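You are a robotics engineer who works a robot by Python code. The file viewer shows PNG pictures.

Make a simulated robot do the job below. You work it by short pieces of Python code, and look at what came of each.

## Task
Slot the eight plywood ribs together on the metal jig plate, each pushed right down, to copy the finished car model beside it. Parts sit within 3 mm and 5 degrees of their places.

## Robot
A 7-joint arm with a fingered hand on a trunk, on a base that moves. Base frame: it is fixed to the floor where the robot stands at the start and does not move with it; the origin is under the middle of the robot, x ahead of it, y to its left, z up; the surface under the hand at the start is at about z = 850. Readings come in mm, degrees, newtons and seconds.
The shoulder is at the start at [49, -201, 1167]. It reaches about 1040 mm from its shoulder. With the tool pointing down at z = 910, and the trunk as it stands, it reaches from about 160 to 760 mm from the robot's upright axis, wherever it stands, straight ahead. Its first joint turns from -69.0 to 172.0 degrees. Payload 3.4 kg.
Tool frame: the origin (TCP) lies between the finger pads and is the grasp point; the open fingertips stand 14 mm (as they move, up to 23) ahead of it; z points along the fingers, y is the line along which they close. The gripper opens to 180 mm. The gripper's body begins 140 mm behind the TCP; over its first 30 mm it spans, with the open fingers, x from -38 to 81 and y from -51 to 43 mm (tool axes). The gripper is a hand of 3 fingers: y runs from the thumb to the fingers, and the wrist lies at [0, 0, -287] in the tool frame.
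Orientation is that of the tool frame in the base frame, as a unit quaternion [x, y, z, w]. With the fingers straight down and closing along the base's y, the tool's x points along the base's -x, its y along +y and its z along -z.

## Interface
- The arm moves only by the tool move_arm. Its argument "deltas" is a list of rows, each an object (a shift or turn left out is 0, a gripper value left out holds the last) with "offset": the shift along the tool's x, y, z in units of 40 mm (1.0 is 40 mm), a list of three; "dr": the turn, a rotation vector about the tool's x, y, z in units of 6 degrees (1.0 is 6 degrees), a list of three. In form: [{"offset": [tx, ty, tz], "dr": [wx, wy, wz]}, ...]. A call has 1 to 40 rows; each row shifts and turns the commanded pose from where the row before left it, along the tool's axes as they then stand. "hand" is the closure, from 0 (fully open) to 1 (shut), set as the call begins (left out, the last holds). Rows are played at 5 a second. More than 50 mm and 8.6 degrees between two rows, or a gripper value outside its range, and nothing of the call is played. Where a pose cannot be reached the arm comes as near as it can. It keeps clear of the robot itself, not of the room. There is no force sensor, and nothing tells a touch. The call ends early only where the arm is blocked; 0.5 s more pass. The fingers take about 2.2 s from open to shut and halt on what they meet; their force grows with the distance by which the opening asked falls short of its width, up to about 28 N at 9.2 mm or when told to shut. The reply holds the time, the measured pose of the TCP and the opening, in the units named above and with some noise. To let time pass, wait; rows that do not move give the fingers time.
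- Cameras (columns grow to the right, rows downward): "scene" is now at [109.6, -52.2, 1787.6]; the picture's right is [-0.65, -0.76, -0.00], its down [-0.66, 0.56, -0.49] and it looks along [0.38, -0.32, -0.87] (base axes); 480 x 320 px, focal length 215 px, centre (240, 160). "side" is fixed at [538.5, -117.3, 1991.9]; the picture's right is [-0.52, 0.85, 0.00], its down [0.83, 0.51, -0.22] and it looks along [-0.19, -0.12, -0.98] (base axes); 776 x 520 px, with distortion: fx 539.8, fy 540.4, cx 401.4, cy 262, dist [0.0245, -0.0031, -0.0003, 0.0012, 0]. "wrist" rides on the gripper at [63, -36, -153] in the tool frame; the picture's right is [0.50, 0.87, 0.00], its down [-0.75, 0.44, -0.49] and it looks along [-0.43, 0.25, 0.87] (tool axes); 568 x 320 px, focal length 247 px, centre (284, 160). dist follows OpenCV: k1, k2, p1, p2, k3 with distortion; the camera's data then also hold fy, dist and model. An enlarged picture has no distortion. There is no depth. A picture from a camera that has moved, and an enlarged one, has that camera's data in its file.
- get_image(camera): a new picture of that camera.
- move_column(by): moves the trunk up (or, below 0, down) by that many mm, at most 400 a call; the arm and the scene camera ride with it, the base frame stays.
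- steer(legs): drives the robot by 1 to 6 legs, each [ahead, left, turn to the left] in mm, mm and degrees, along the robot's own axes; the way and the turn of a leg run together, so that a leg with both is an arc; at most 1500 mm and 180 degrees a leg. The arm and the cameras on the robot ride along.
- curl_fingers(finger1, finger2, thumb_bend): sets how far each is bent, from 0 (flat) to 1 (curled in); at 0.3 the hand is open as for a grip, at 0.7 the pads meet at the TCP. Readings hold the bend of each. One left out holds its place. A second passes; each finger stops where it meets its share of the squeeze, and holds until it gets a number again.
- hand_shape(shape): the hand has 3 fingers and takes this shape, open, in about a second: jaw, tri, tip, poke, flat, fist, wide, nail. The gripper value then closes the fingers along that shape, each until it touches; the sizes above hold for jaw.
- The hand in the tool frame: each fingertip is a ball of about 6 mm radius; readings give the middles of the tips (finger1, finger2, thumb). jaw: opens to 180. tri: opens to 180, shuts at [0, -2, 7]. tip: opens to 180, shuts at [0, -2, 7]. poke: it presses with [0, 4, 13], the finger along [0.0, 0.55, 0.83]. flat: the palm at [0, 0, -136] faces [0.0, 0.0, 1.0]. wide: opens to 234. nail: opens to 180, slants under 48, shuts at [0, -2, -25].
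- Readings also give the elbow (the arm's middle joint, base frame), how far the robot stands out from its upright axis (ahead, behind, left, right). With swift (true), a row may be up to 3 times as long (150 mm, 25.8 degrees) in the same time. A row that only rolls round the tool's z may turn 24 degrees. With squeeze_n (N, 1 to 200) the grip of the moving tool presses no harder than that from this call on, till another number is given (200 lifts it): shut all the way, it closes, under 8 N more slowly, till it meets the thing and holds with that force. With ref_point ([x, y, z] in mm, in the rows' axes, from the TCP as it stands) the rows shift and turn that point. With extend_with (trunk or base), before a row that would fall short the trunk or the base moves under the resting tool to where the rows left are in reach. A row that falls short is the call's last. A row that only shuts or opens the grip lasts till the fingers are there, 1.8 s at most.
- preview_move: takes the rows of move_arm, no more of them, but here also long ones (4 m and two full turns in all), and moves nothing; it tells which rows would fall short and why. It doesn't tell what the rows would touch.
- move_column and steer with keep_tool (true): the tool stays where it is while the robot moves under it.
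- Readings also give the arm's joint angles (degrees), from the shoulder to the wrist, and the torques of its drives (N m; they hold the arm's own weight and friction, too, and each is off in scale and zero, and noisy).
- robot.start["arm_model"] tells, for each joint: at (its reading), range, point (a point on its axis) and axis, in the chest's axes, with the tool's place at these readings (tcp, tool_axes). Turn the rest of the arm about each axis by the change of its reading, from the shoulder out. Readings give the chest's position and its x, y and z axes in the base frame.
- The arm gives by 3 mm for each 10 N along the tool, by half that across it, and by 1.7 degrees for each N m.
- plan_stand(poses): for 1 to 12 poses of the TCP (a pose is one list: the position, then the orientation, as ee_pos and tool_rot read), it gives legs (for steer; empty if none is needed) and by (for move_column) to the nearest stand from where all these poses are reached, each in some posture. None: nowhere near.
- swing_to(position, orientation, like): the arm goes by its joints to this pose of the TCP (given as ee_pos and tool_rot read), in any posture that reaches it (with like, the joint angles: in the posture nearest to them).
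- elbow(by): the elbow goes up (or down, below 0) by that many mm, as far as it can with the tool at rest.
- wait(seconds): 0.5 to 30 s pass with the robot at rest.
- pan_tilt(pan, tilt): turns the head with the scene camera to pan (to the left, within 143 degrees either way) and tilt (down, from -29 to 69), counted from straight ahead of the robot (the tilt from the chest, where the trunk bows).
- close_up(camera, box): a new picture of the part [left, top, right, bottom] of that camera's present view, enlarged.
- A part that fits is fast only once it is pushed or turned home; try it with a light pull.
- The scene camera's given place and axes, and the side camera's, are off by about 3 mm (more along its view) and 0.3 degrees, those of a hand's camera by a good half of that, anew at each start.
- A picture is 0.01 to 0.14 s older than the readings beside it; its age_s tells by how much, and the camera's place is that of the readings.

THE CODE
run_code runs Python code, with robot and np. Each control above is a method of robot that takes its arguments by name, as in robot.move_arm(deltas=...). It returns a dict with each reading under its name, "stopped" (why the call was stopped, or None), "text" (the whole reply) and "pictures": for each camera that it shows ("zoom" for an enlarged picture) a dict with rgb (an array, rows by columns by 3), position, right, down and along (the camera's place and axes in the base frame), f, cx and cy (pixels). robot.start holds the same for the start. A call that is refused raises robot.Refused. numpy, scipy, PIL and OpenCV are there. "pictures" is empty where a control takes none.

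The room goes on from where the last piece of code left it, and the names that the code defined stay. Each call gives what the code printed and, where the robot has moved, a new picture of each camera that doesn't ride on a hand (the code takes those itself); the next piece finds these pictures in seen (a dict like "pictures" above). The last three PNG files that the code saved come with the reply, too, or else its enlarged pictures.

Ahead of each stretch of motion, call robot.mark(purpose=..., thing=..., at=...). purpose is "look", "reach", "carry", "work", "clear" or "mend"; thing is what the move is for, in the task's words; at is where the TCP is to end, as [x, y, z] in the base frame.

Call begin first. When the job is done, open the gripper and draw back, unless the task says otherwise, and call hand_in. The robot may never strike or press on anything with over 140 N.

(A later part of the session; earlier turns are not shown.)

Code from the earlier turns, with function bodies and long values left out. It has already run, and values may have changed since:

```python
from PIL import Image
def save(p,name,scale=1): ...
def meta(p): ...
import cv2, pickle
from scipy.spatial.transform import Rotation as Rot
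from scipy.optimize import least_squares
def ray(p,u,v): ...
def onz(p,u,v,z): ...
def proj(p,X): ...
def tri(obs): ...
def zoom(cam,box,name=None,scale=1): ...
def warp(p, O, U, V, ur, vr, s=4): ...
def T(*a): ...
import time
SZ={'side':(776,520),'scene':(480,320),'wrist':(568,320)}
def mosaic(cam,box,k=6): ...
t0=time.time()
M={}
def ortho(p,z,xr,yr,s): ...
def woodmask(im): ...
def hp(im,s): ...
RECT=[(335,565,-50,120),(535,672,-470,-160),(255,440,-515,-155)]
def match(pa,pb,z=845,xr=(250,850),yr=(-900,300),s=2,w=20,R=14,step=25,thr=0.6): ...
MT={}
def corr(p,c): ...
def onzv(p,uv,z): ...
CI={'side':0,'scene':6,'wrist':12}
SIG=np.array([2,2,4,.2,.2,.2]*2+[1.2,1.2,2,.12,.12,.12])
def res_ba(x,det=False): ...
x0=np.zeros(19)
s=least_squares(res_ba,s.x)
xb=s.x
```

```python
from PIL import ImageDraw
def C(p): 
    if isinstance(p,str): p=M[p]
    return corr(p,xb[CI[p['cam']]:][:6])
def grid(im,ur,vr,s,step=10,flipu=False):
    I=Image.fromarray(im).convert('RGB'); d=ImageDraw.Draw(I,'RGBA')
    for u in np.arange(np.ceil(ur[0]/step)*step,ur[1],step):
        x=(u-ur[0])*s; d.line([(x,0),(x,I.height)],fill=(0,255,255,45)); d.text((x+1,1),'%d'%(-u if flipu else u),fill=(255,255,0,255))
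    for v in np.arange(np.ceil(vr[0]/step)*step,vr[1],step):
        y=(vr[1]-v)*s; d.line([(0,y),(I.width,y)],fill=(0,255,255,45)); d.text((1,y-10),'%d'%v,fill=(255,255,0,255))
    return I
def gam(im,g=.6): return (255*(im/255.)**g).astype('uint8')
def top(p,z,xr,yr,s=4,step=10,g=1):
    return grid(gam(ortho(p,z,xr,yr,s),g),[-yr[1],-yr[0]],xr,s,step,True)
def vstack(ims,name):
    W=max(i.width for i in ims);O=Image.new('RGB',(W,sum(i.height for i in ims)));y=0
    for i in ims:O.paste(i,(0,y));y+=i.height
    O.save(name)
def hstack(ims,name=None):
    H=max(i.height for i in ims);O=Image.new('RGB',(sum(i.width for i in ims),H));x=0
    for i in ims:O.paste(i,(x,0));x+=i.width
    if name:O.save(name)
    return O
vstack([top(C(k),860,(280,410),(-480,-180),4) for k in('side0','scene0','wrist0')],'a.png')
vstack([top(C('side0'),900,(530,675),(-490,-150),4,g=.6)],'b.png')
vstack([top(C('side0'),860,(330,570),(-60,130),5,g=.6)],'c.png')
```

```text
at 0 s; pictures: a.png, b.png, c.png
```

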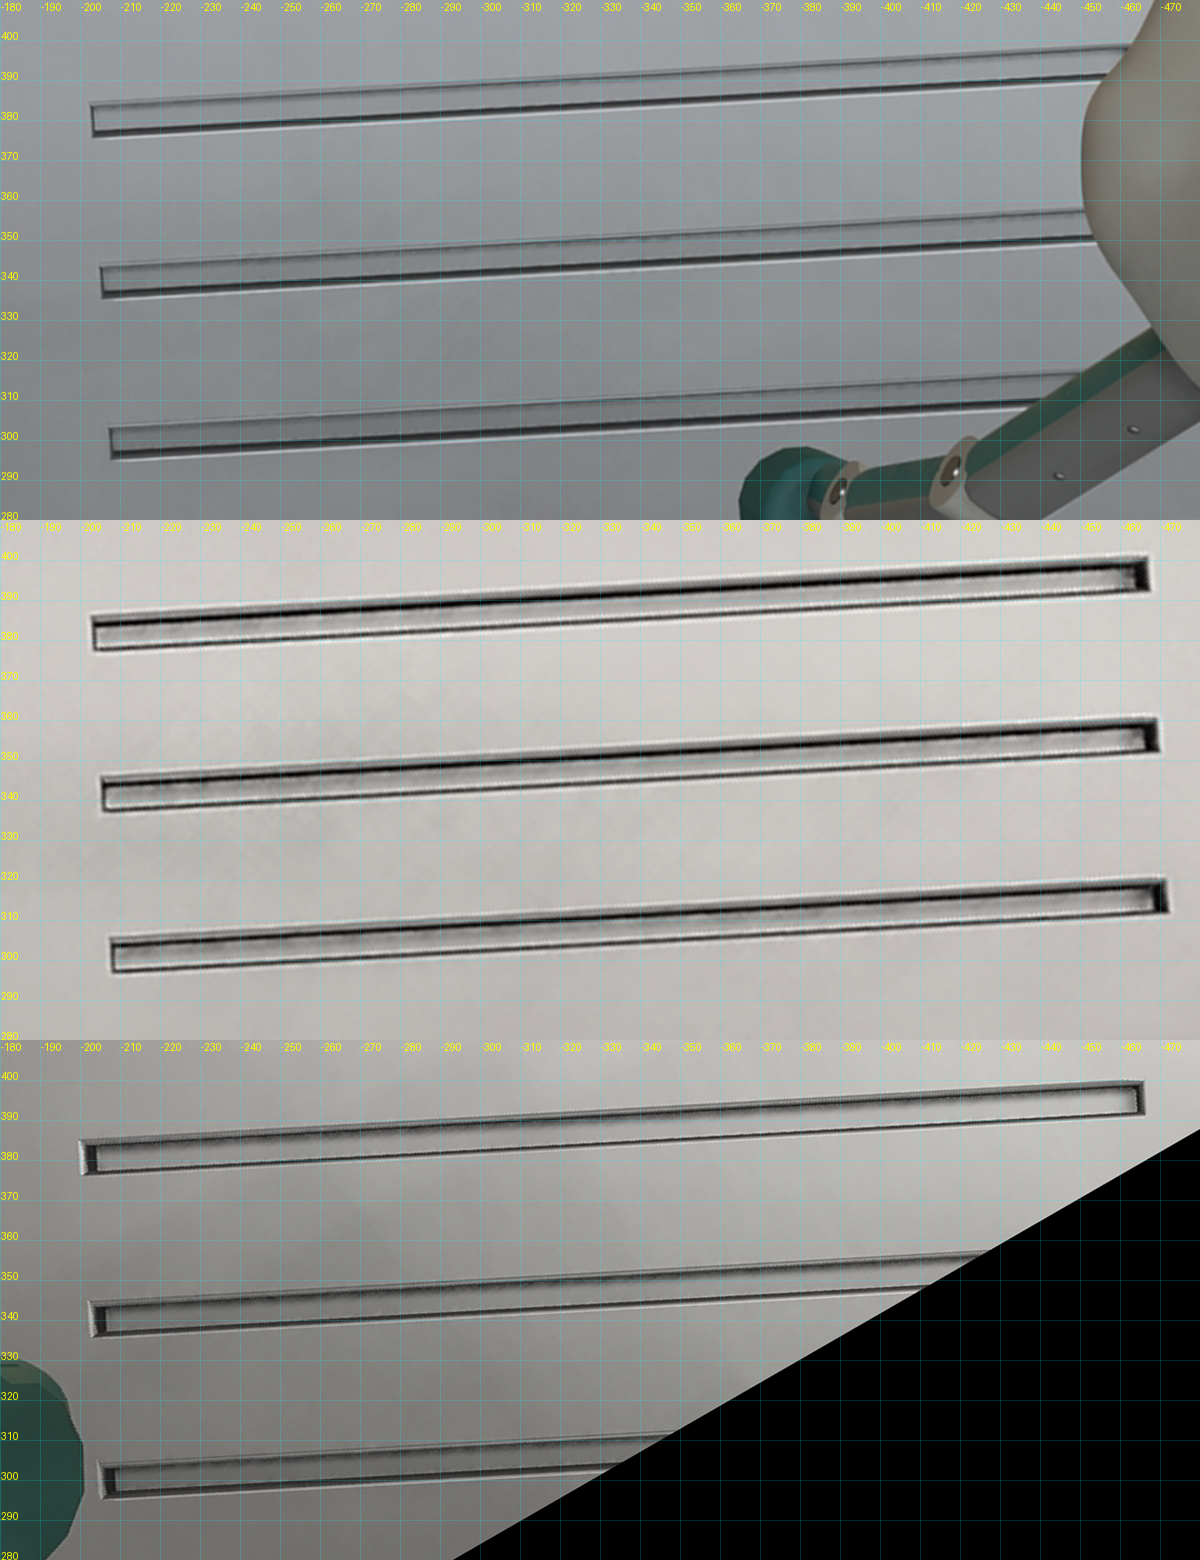

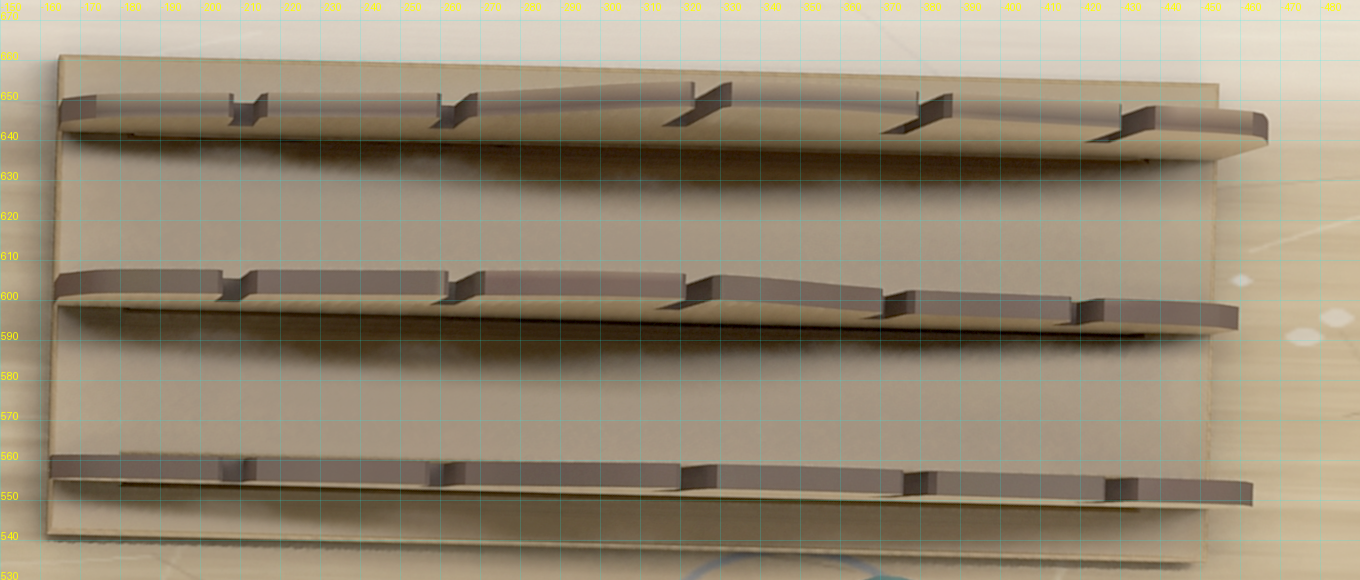

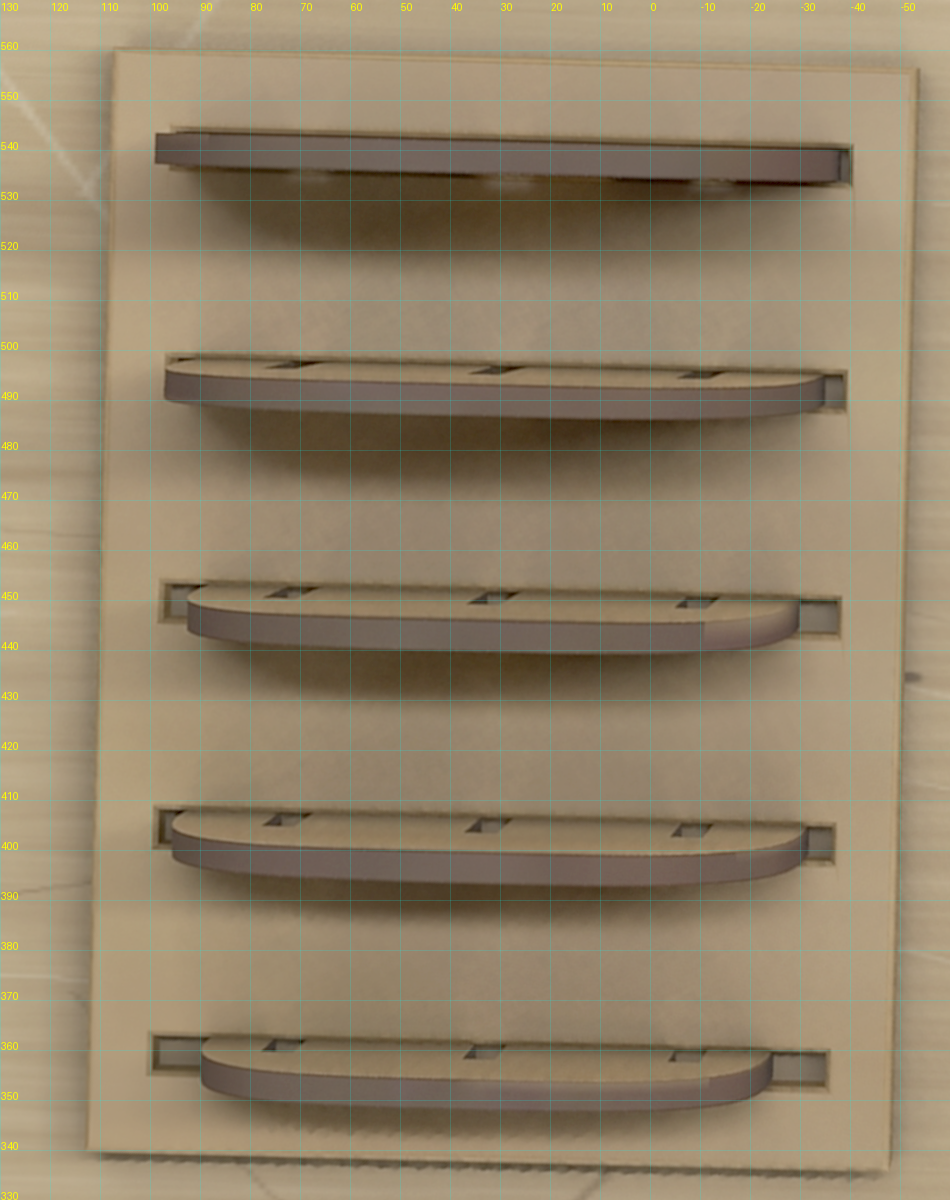

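```python
def face(p,O,U,ur,vr,s=4,g=.55,step=10):
    return grid(gam(warp(p,[O[0],O[1],0],U,[0,0,1],ur,vr,s),g),ur,vr,s,step)
a=np.radians(-1.35); UL=np.array([np.sin(a),-np.cos(a),0]); NL=np.array([np.cos(a),np.sin(a),0])
OL=[np.array([552.1,-313,0])+NL*45*i for i in range(3)]
vstack([face(C('wrist0'),O,UL,(-165,165),(845,975),4) for O in OL],'a.png')
vstack([face(C('scene0'),O,UL,(-165,165),(845,975),4) for O in OL],'b.png')
a=np.radians(-1.33); UC=np.array([np.sin(a),-np.cos(a),0]); NC=np.array([np.cos(a),np.sin(a),0])
OC=[np.array([355.2,32.0,0])+NC*45.2*i for i in range(5)]
ims=[face(C('scene0'),O,UC,(-80,80),(845,965),4) for O in OC]
vstack([hstack(ims[:2]),hstack(ims[2:4]),hstack(ims[4:])],'c.png')
```

```text
at 0 s; pictures: a.png, b.png, c.png
```

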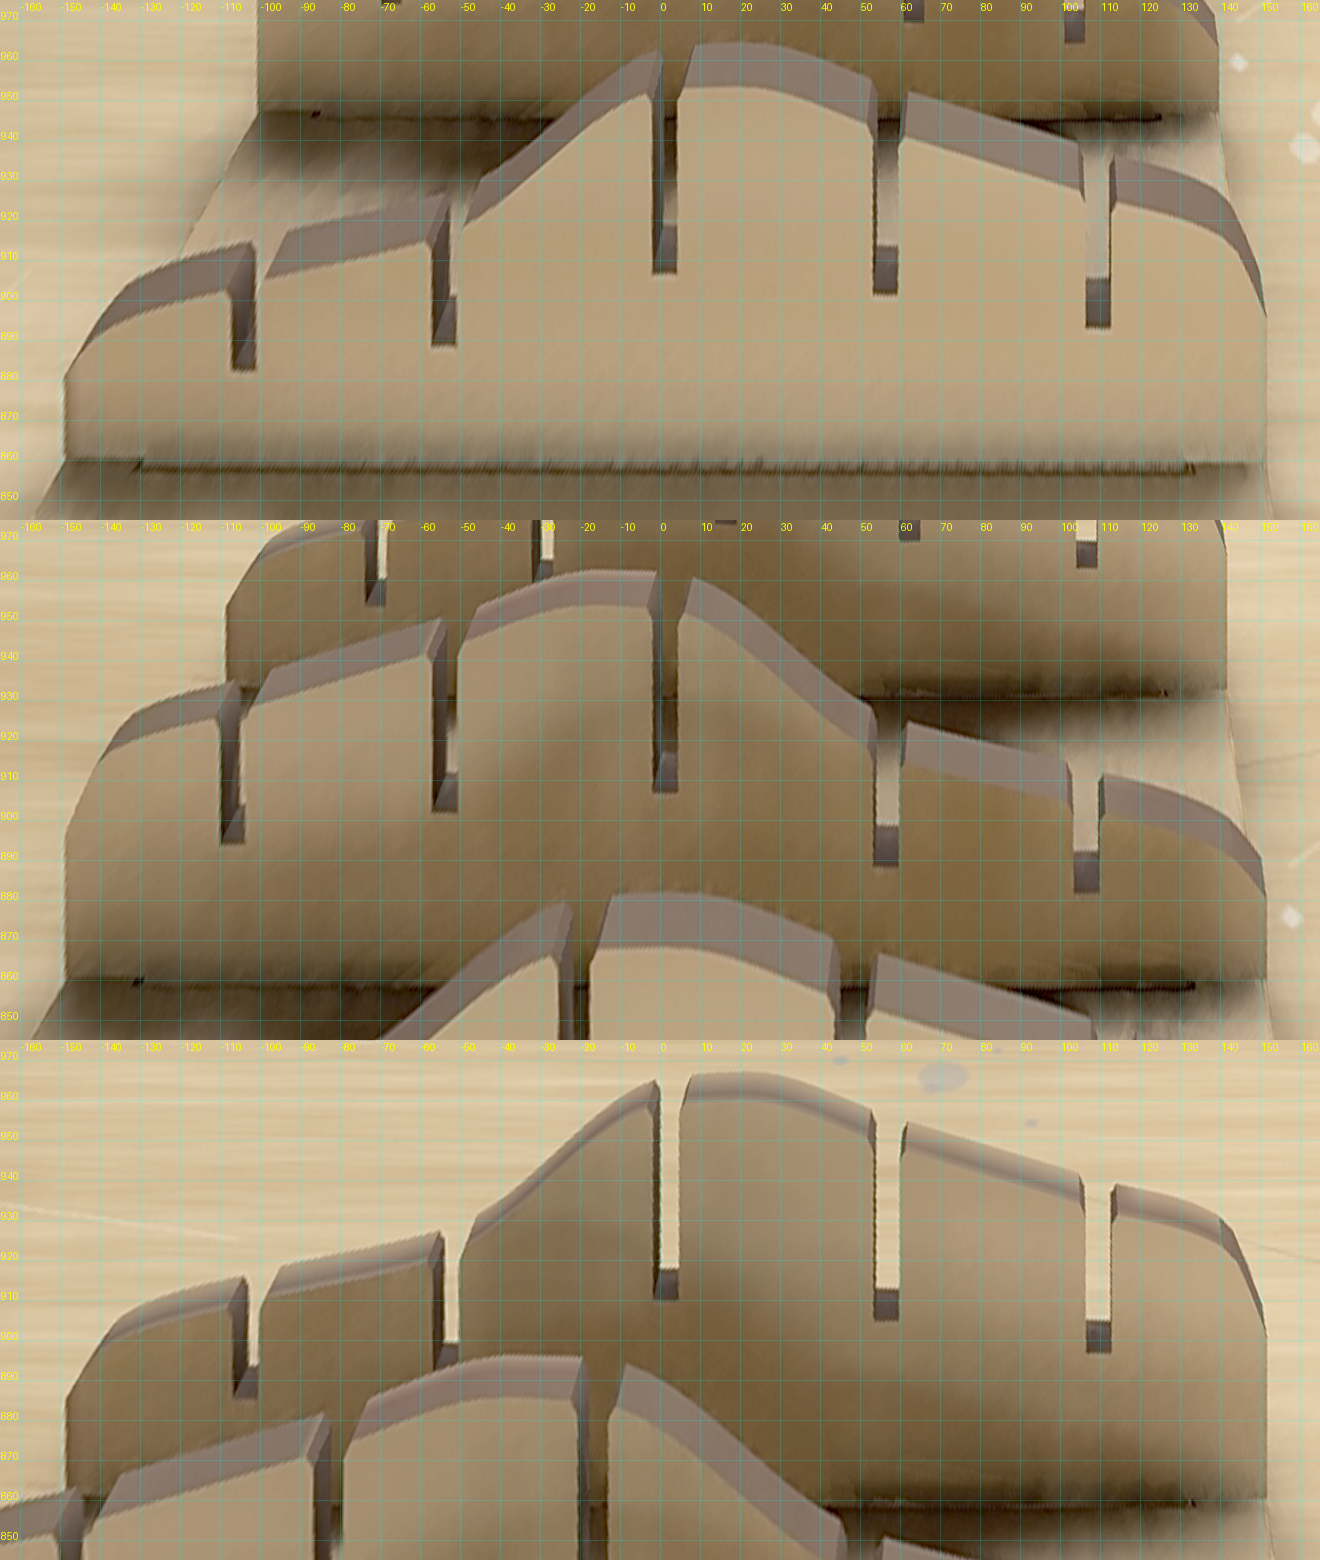

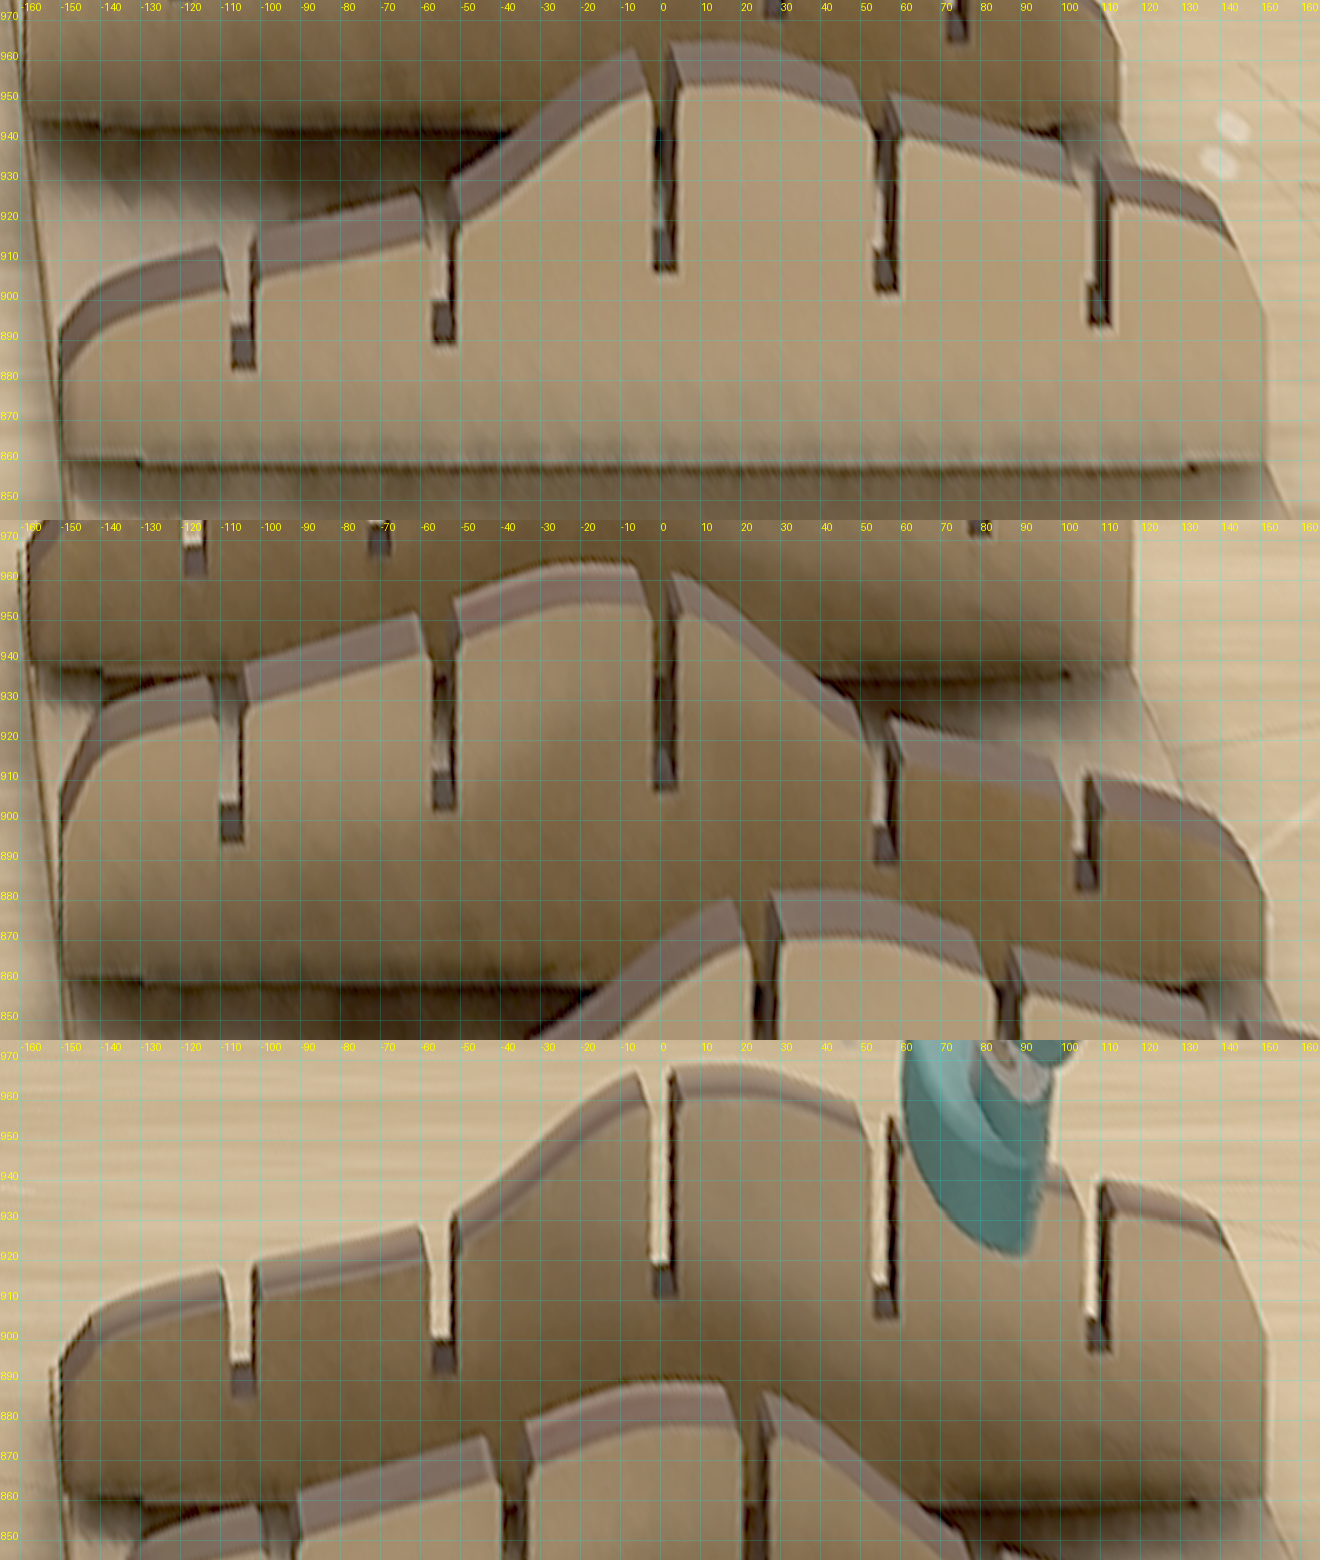

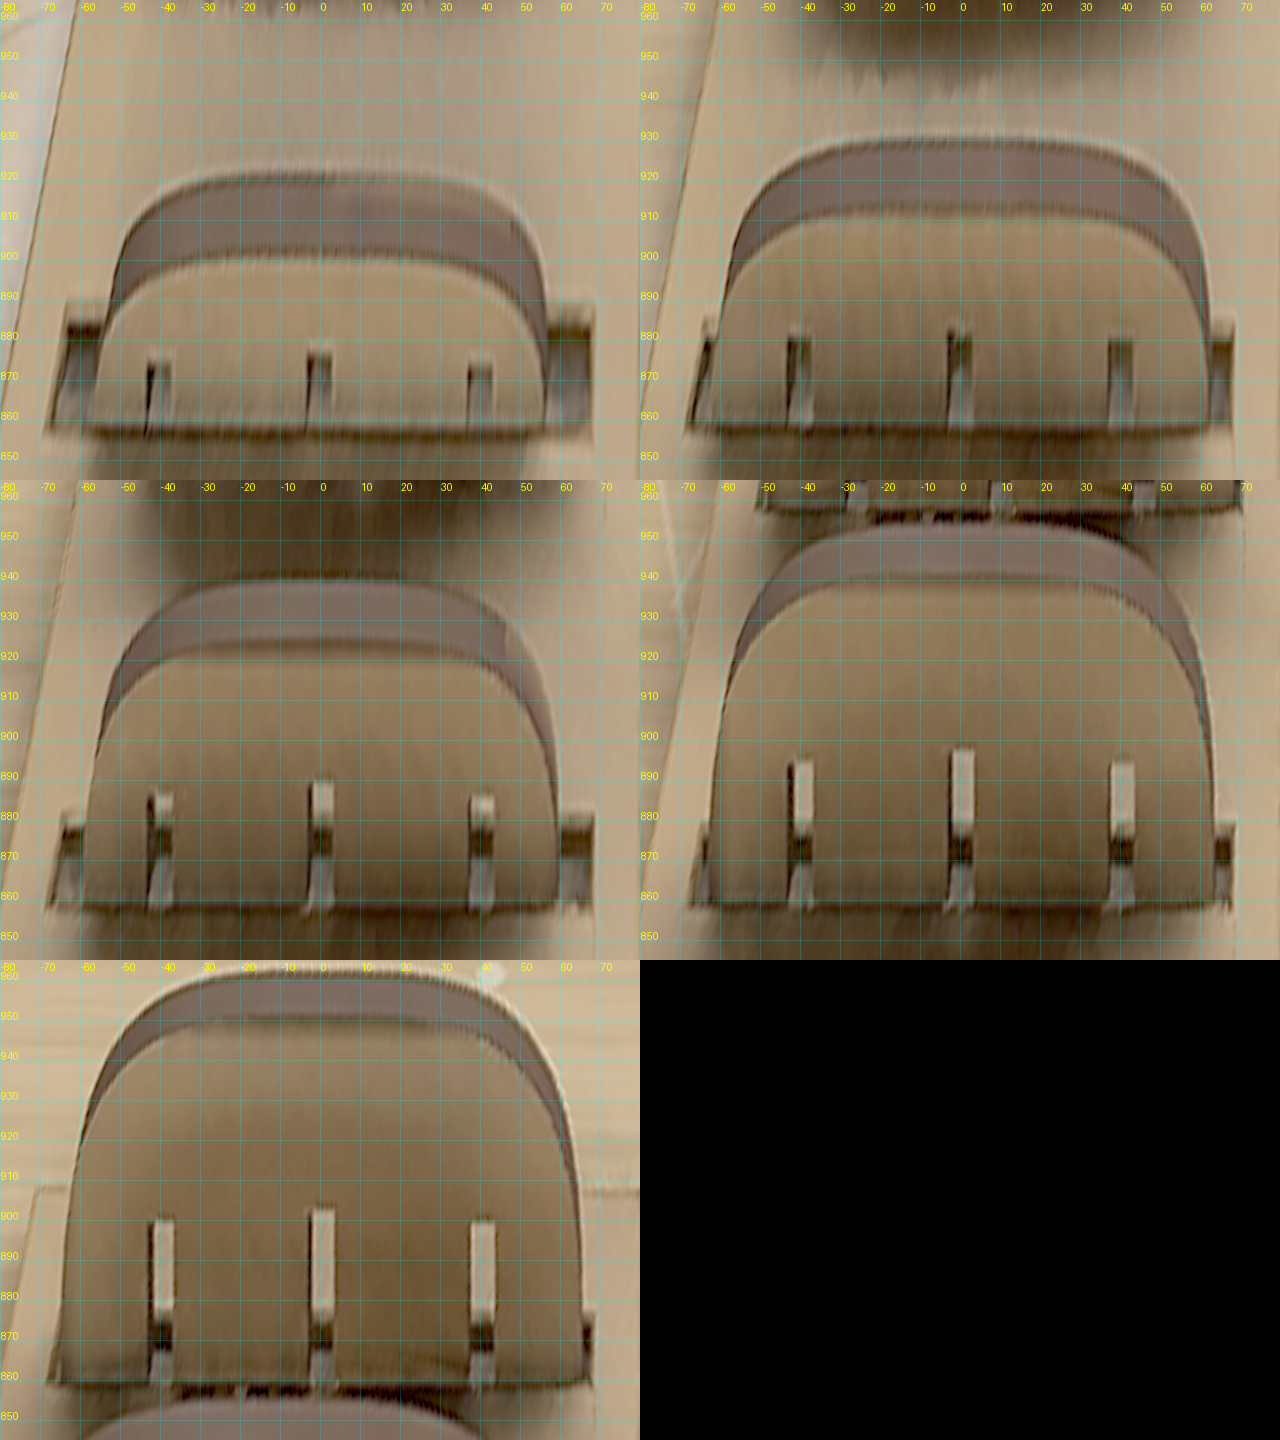

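```python
def Ryaw(y): return Rot.from_euler('z',y,degrees=True)*Rot.from_quat([0,1,0,0])
def rows_of(poses,p0,R0):
    rows=[];p,R=np.array(p0,float),R0
    for q,S in poses:
        rows.append(dict(offset=[float(v) for v in R.inv().apply(np.array(q)-p)/40],dr=[float(v) for v in np.degrees((R.inv()*S).as_rotvec())/6]))
        p,R=np.array(q,float),S
    return rows
cmd=[np.array(robot.start['ee_pos'],float),Rot.from_quat(robot.start['tool_rot'])]
def prev(wps):
    r=robot.preview_move(deltas=rows_of([(np.array(w[:3],float),Ryaw(w[3])) for w in wps],*cmd)); print(r['text']); return r
r=prev([(555,-335,1000,88.6),(555,-335,940,88.6),(555,-335,1060,88.6),(308,-355,1060,93),(308,-355,945,93)])
print({k:v for k,v in r.items() if k!='text'})
r=prev([(600,-290,1000,88.6),(600,-290,940,88.6),(600,-290,1060,88.6),(500,-320,1060,180),(388,-355,1060,273),(388,-355,945,273)])
r=prev([(600,-290,1000,-91.4),(600,-290,940,-91.4),(600,-290,1060,-91.4),(500,-320,1060,0),(388,-355,1060,93),(388,-355,945,93)])
r=prev([(358,32,1000,88.6),(358,32,890,88.6),(358,32,1000,88.6),(342,-230,1000,3),(342,-230,900,3)])
r=prev([(358,32,1000,88.6),(358,32,890,88.6),(358,32,1000,88.6),(342,-230,1000,183),(342,-230,900,183)])
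```

```text
every row is in reach
fingertips at the last pose, as now bent (base frame): [[262.0, -440.0, 939.0], [253.0, -274.0, 938.0], [401.0, -349.0, 939.0]]
{'stopped': None, 'every row is in reach': '', 'fingertips at the last pose, as now bent (base frame)': [[262.0, -440.0, 939.0], [253.0, -274.0, 938.0], [401.0, -349.0, 939.0]], 'pictures': {}}
every row is in reach
fingertips at the last pose, as now bent (base frame): [[429.0, -269.0, 939.0], [438.0, -435.0, 939.0], [290.0, -359.0, 939.0]]
would fall short: row 1, 2, 3, 4 (row 1: joint 2, 7 at its end (1 is at the shoulder); short by 46.0 mm and 19.0 degrees; another posture of the arm reaches the last pose; with extend_with the robot looks for a place from which the rows are in reach)
fingertips at the last pose, as now bent (base frame): [[342.0, -440.0, 939.0], [333.0, -274.0, 939.0], [481.0, -349.0, 939.0]]
would fall short: row 1, 2, 3, 4 (row 1: joint 2 at its end (1 is at the shoulder); short by 66.0 mm and 14.0 degrees; another posture of the arm reaches the last pose; with extend_with the robot looks for a place from which the rows are in reach)
fingertips at the last pose, as now bent (base frame): [[254.0, -186.0, 893.0], [420.0, -177.0, 894.0], [344.0, -325.0, 894.0]]
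would fall short: row 1, 2, 3, 4 (row 1: joint 2 at its end (1 is at the shoulder); short by 66.0 mm and 14.0 degrees; another posture of the arm reaches the last pose; with extend_with the robot looks for a place from which the rows are in reach)
fingertips at the last pose, as now bent (base frame): [[425.0, -273.0, 894.0], [259.0, -282.0, 894.0], [334.0, -133.0, 893.0]]
at 0 s; pictures: scene, side
```

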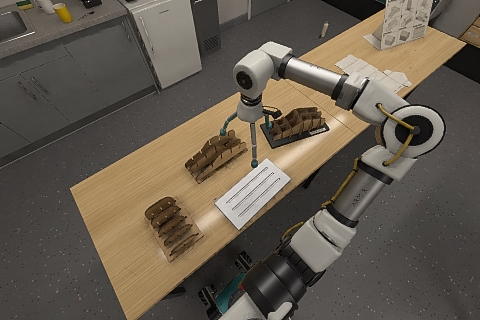

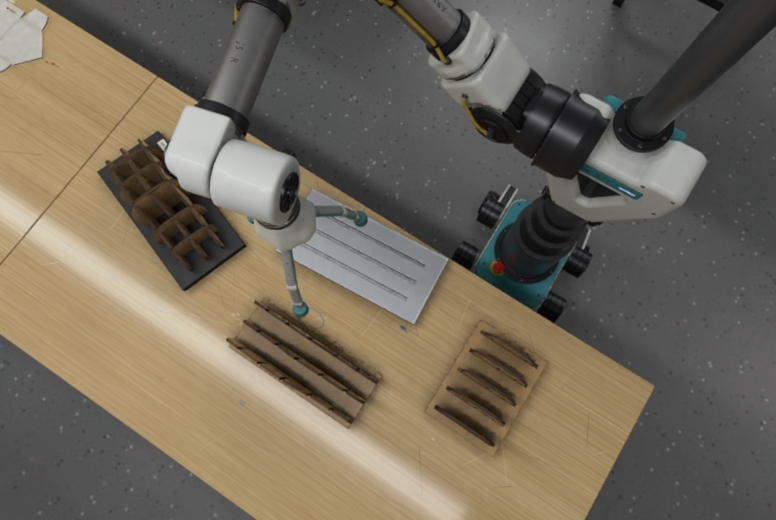

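```python
AM=robot.start['arm_model']
def fk(q,chest=None):
    Rm=np.eye(3);t=np.zeros(3);pts=[]
    for i in range(7):
        ax=np.array(AM['axis'][i]);ax=ax/np.linalg.norm(ax);pt=np.array(AM['point'][i]);pts.append(Rm@pt+t)
        Ri=Rot.from_rotvec(ax*np.radians(q[i]-AM['at'][i])).as_matrix()
        t=t+Rm@(pt-Ri@pt);Rm=Rm@Ri
    p=Rm@np.array(AM['tcp'])+t;A=Rm@np.array(AM['tool_axes']).T
    cp,ca=chest if chest else (robot.start['chest position'],robot.start['chest axes'])
    ca=np.array(ca).T;cp=np.array(cp)
    return ca@p+cp,ca@A,[ca@x+cp for x in pts]
print(fk(AM['at']))
RG=np.array(AM['range'])
def ik(p,yaw,q0,chest=None,q3=None):
    Rt=Ryaw(yaw).as_matrix()
    def f(q):
        a,A,_=fk(q,chest); return np.r_[a-p,300*Rot.from_matrix(A@Rt.T).as_rotvec(),0.002*(q-q0), 0 if q3 is None else (q[2]-q3)]
    s=least_squares(f,np.array(q0,float)); return s.x,np.linalg.norm(s.fun[:6])
for tgt in[(358,32,890,88.6),(358,32,1000,88.6),(538,28,935,88.6),(342,-230,900,3),(308,-355,945,93),(555,-335,940,88.6)]:
    print(tgt); q=np.array(AM['at']);q[6]-=88
    for q3 in[-20,0,20,40,60,80]:
        q,e=ik(np.array(tgt[:3]),tgt[3],q,None,q3); print('  ',q.round(0),round(e,1),fk(q)[2][3].round(0),'OK' if ((q>RG[:,0])&(q<RG[:,1])).all() else '')
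P=lambda x,y,z,w:[x,y,z]+[float(v) for v in Ryaw(w).as_quat()]
print(robot.plan_stand(poses=[P(358,32,890,88.6),P(358,32,1000,88.6),P(538,28,935,88.6),P(538,28,1060,88.6),P(342,-230,900,3),P(350,-440,900,3)])['text'])
```

```text
(array([ 429.91, -358.99, 1144.93]), array([[-1.,  0.,  0.],
       [ 0.,  1., -0.],
       [-0., -0., -1.]]), [array([  48.91, -125.8 , 1166.98]), array([  48.85, -200.7 , 1166.99]), array([  52.64, -286.01, 1244.76]), array([  93.13, -481.47, 1428.47]), array([ 210.17, -478.06, 1444.5 ]), array([ 429.46, -357.69, 1432.17]), array([ 429.57, -358.01, 1377.19])])
(358, 32, 890, 88.6)
   [   3.  297.  -25.  117.  287. -121. -194.] 2.4 [  72.  149. 1005.] 
   [   4.  292.  -20.  116.  284. -117. -197.] 11.8 [  76.  160. 1032.] 
   [  11.  243.   25.  117.  252.  -63. -194.] 2.5 [  61.  149. 1331.] 
   [  40.  259.   40.  117.  264.  -81. -198.] 0.0 [  37.  181. 1227.] 
   [  64.  262.   60.  117.  267.  -87. -198.] 0.0 [  36.  184. 1194.] 
   [  86.  263.   80.  117.  269.  -90. -199.] 0.0 [  36.  185. 1175.] 
(358, 32, 1000, 88.6)
   [ 27. 300. -21. 135.  79. 141. -49.] 0.5 [ 145.  137. 1006.] 
   [ 27. 295. -18. 134.  79. 136. -49.] 8.7 [ 135.  151. 1032.] 
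   [ 41. 254.  20. 135.  69.  92. -36.] 0.0 [  19.  173. 1261.] 
   [ 66. 262.  40. 135.  72. 102. -39.] 0.0 [  33.  183. 1204.] 
   [ 88. 264.  60. 135.  73. 105. -40.] 0.0 [  39.  185. 1184.] 
   [109. 265.  80. 135.  74. 108. -41.] 0.0 [  44.  185. 1171.] 
(538, 28, 935, 88.6)
   [-27. 233. -20. 107.  64.  66. -27.] 0.0 [ 202.  101. 1354.] 
   [-25. 209.  -0. 104.  35.  48.  -7.] 0.0 [ 246.  -12. 1440.] 
   [-34. 186.  20.  95. -12.  47.  28.] 0.0 [ 315. -153. 1442.] 
   [-45. 172.  40.  89. -42.  58.  50.] 0.0 [ 362. -236. 1390.] 
   [-58. 163.  60.  87. -62.  72.  60.] 0.0 [ 394. -284. 1320.] 
   [-72. 160.  80.  86. -78.  86.  65.] 0.0 [ 413. -306. 1243.] 
(342, -230, 900, 3)
   [-13. 181. -19. 149.  26.  15.  44.] 0.2 [ 199. -207. 1523.] 
   [-15. 149.  -0. 135. -56.  36. 126.] 0.0 [ 193. -399. 1465.] 
   [-23. 127.  20. 133. -74.  59. 141.] 0.0 [ 191. -502. 1363.] OK
   [-38. 115.  40. 133. -80.  73. 145.] 0.0 [ 193. -539. 1284.] OK
   [-55. 110.  60. 133. -84.  82. 147.] 0.0 [ 195. -552. 1233.] OK
   [-72. 108.  80. 133. -86.  89. 148.] 0.0 [ 197. -556. 1194.] 
(308, -355, 945, 93)
   [ 23. 118. -22. 131. -71.  72.  25.] 1.1 [  27. -547. 1336.] OK
   [ 21. 109. -15. 130. -75.  82.  31.] 12.0 [  47. -568. 1287.] OK
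   [ 11.  69.  20. 130. -91. 123.  34.] 0.0 [  90. -563. 1041.] 
   [-18.  82.  40. 130. -85. 107.  34.] 0.0 [  57. -584. 1124.] OK
   [-40.  84.  60. 130. -84. 104.  33.] 0.0 [  50. -586. 1146.] OK
   [-62.  85.  80. 130. -83. 101.  33.] 0.0 [  47. -587. 1160.] OK
(555, -335, 940, 88.6)
   [-28. 169. -20. 101.   4.  44. -24.] 0.0 [ 283. -283. 1463.] 
   [-28. 149.  -0.  94. -33.  52.   4.] 0.0 [ 260. -399. 1423.] 
   [-34. 135.  20.  91. -54.  65.  18.] 0.0 [ 250. -467. 1362.] OK
   [-44. 126.  40.  90. -67.  76.  24.] 0.0 [ 248. -502. 1303.] OK
   [-57. 120.  60.  89. -76.  85.  27.] 0.0 [ 250. -519. 1254.] OK
   [-71. 118.  80.  89. -84.  92.  28.] 0.0 [ 254. -525. 1211.] 
legs: []
by: 0.0
at 0 s; pictures: scene, side
```

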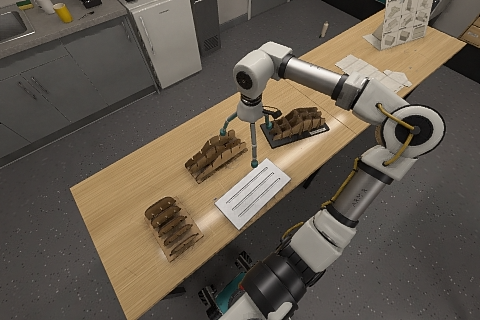

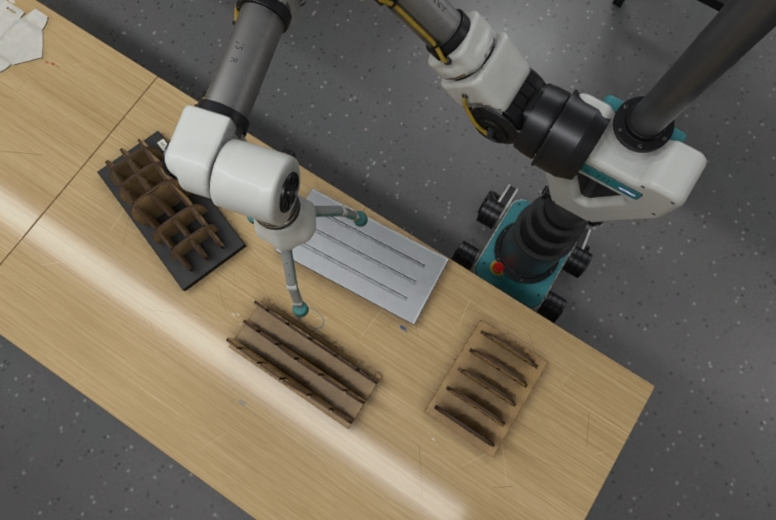

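```python
from scipy.spatial.transform import Slerp
LOG=[]
def yaw_of(R):
    x=R.apply([-1,0,0]); return np.degrees(np.arctan2(x[1],x[0]))
def plan(wps,v=42,w=8,acc=18,rad=35,nmin=1,p0=None,R0=None):
    """wps: (pos,Rotation). Rounded corners, eased speed. v mm/row, w deg/row"""
    Ps=[np.array(cmd[0] if p0 is None else p0,float)]+[np.array(p,float) for p,_ in wps]; Rs=[cmd[1] if R0 is None else R0]+[R for _,R in wps]
    L=[max(np.linalg.norm(Ps[i+1]-Ps[i]),np.degrees((Rs[i].inv()*Rs[i+1]).magnitude())*v/w,1e-3) for i in range(len(wps))]
    S=np.r_[0,np.cumsum(L)]; sl=Slerp(S,Rot.concatenate(Rs)); Pa=np.array(Ps)
    lin=lambda s:np.array([np.interp(s,S,Pa[:,k]) for k in range(3)])
    def pos(s):
        for i in range(1,len(S)-1):
            r=min(rad,L[i-1]/2,L[i]/2)
            if abs(s-S[i])<r:
                t=(s-S[i]+r)/(2*r); return (1-t)**2*lin(S[i]-r)+2*t*(1-t)*Pa[i]+t*t*lin(S[i]+r)
        return lin(s)
    n=nmin
    while True:
        st=np.minimum(v,np.minimum(acc*(np.arange(n)+.7),acc*(np.arange(n)[::-1]+.5)))
        if st.sum()>=S[-1]:break
        n+=1
    ss=np.minimum(np.cumsum(st)/st.sum()*S[-1],S[-1])
    return [(pos(s),sl(s)) for s in ss]
def show(r):
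    global last; last=r; LOG.append({k:v for k,v in r.items() if k not in('pictures','text')})
    Rm=Rot.from_quat(r['tool_rot'])
    print('t',r['t'],'stopped',r['stopped'],'ee',r['ee_pos'],'ee-cmd',np.array(r['ee_pos'])-cmd[0],'rot err',np.degrees((Rm*cmd[1].inv()).as_rotvec()),'yaw',round(yaw_of(Rm),2))
    print('  w',r['gripper_width'],'tips',r['fingertips'],'q',r['joint angles'],'chest',r['chest position'])
def play(poses,hold=0,**kw):
    rows=rows_of(poses,*cmd)+[dict(offset=[0,0,0])]*hold
    r=robot.move_arm(deltas=rows,**kw)
    if poses: cmd[0],cmd[1]=np.array(poses[-1][0],float),poses[-1][1]
    show(r); return r
def go(wps,hand=None,hold=0,squeeze_n=None,**kw):
    k={} if hand is None else dict(hand=hand)
    if squeeze_n: k['squeeze_n']=squeeze_n
    return play(plan(wps,**kw),hold,**k)
def wpic(name,k=3,box=(0,0,568,320)):
    M[name]=mosaic('wrist',box,k); M[name]['rd']=LOG[-1]; return M[name]
Zv=np.array([0,0,1.])
g1=OL[0]+UL*23+NL*(3-2.5)+Zv*990
robot.mark(purpose='reach',thing='near side rib',at=list(g1-Zv*52))
r=go([(g1+Zv*45,Ryaw(88.65)),(g1,Ryaw(88.65))],hand=0.8)
print(r['text'])
save(wpic('w1'),'a.png',.75)
zoom('scene',[175,100,275,190],'b',2)
```

```text
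t 4.3 stopped None ee [550.0, -335.7, 991.2] ee-cmd [-2.06  0.31  1.2 ] rot err [ 0.16 -0.    0.05] yaw 88.7
  w 34.3 tips [[20.7, 11.7, 8.0], [-21.2, 12.5, 8.6], [-0.1, -24.5, 7.0]] q [-31.9, 131.1, 27.8, 90.9, -57.6, 74.4, 20.6] chest [32.1, -6.4, 1169.1]
t: 4.3
ee_pos: [550.0, -335.7, 991.2]
tool_rot: [-0.699, 0.715, 0.001, 0.001]
gripper_width: 34.3
shape: jaw
bend: [0.62, 0.62, 0.62]
fingertips: [[20.7, 11.7, 8.0], [-21.2, 12.5, 8.6], [-0.1, -24.5, 7.0]]
joint angles: [-31.9, 131.1, 27.8, 90.9, -57.6, 74.4, 20.6]
joint torques: [17.91, 9.99, 9.92, -5.02, 0.85, 0.04, -0.17]
elbow: [228.4, -479.4, 1360.0]
joints allow a turn about the tool's z of: [160.0, -200.0]
trunk travel left (down, up): [-275.0, 267.0]
robot x, y, heading: [0.4, 1.1, -0.1]
stands out: [625.0, 255.0, 237.0, 571.0]
chest position: [32.1, -6.4, 1169.1]
chest axes: [[0.9952, 0.0005, -0.0983], [0.0, 1.0, 0.0051], [0.0983, -0.0051, 0.9951]]
head pan, tilt: [-40.2, 60.2]
at 4 s; pictures: scene, side, a.png, b.png
```

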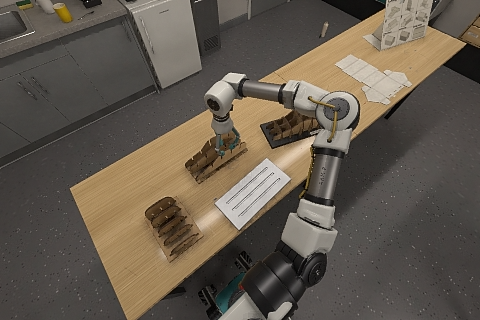

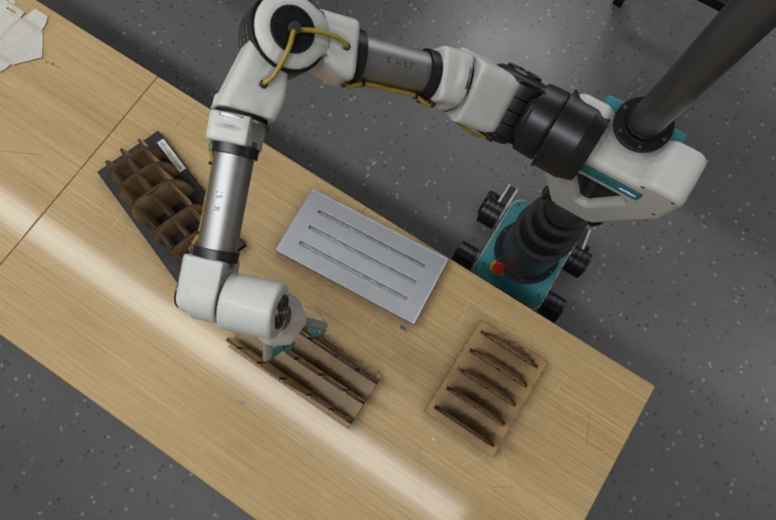

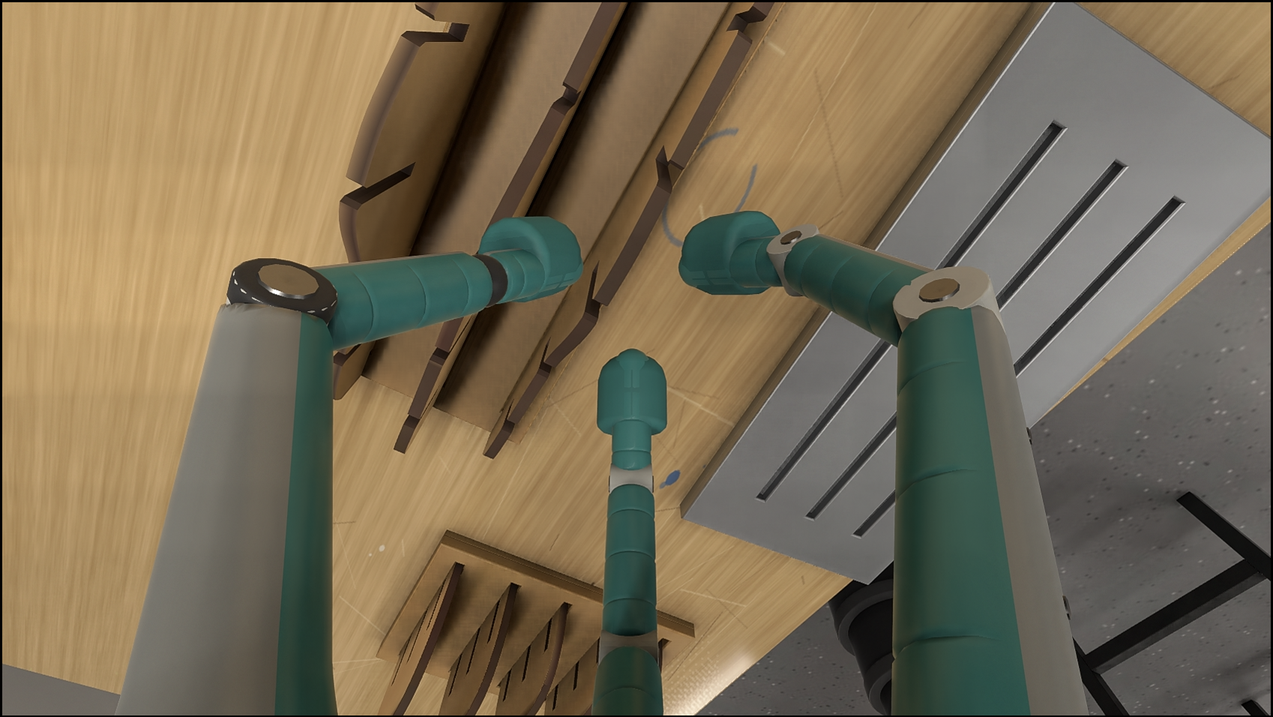

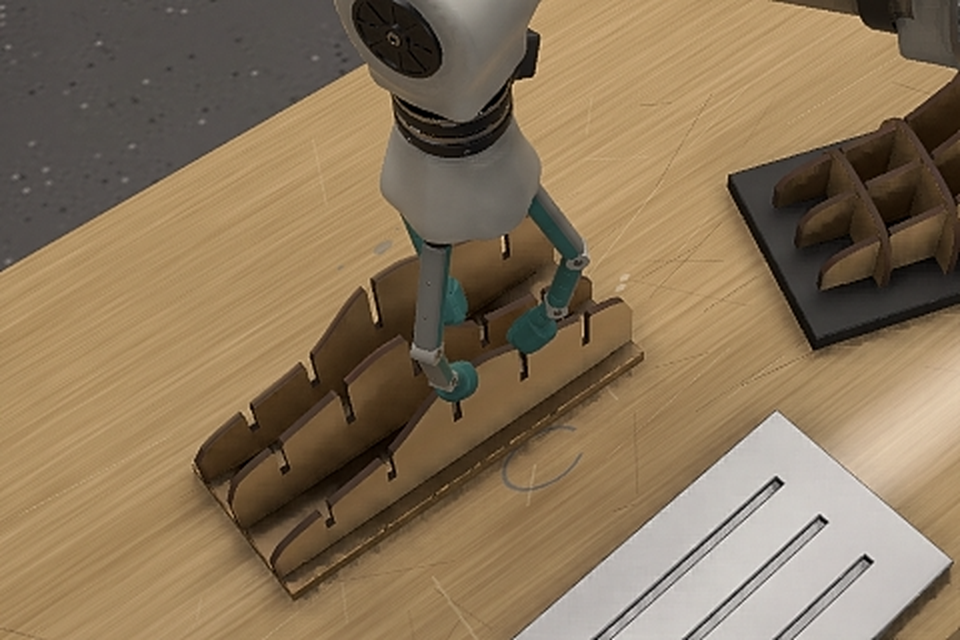

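```python
M['side1']=mosaic('side',[255,170,470,335])
MT['side0','w1']=match(M['side0'],M['w1'],z=848,R=8,step=18,w=14); MT['scene0','w1']=match(M['scene0'],M['w1'],z=848,R=8,step=18,w=14)
print(len(MT['side0','w1']),len(MT['scene0','w1']))
s=least_squares(res_ba,xb); xb=s.x
print(xb[:18].reshape(3,6),xb[18]); print(np.sqrt(np.diag(np.linalg.inv(s.jac.T@s.jac))))
for k,e in res_ba(xb,True).items(): print(k,np.median(e,0),np.median(np.abs(e),0))
# nominal mount of the wrist camera
for nm,rd in(('wrist0',robot.start),('w1',LOG[-1])):
    Rt=Rot.from_quat(rd['tool_rot']);p=M[nm]
    print(Rt.inv().apply(p['position']-rd['ee_pos']),[np.round(Rt.inv().apply(p[k])*1000,1) for k in('right','down','along')])
def toolpic(p,rd):
    Rt=Rot.from_quat(rd['tool_rot']).inv();q=dict(p);q['position']=Rt.apply(p['position']-rd['ee_pos'])
    for k in('right','down','along'):q[k]=Rt.apply(p[k])
    return q
pt=toolpic(C('w1'),LOG[-1])
ims=[grid(gam(warp(pt,[0,0,0],U,[0,0,-1],(-10,110),(-30,120),5)),(-10,110),(-30,120),5) for U in([0,-1,0],[.866,.5,0])]
hstack(ims,'a.png')
```

```text
146 203
[[-0.19 -1.16  7.95  0.19 -0.06 -0.06]
 [ 0.34  0.1  12.77  0.25  0.02 -0.1 ]
 [ 2.02  3.19  1.16 -0.13 -0.12 -0.16]] 854.6750017024868
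[0.48 0.76 1.32 0.04 0.03 0.08 0.67 0.72 1.17 0.02 0.04 0.07 0.22 0.65 1.13 0.01 0.04 0.07 1.3 ]
('side0', 'scene0') [0.01 0.02] [0.03 0.28]
('side0', 'wrist0') [0. 0.] [0.04 0.22]
('scene0', 'wrist0') [0.   0.01] [0.02 0.24]
('side0', 'w1') [ 0.   -0.04] [0.05 0.31]
('scene0', 'w1') [ 0.   -0.04] [0.02 0.39]
[  64.73  -36.53 -151.6 ] [array([501.3, 865.3,  -1.1]), array([-753.1,  435.6, -493. ]), array([-426.1,  248. ,  870. ])]
[  62.57  -35.83 -153.68] [array([500.4, 865.8,   0.3]), array([-752.6,  435.1, -494.2]), array([-428. ,  247.1,  869.3])]
at 4 s; pictures: a.png
```

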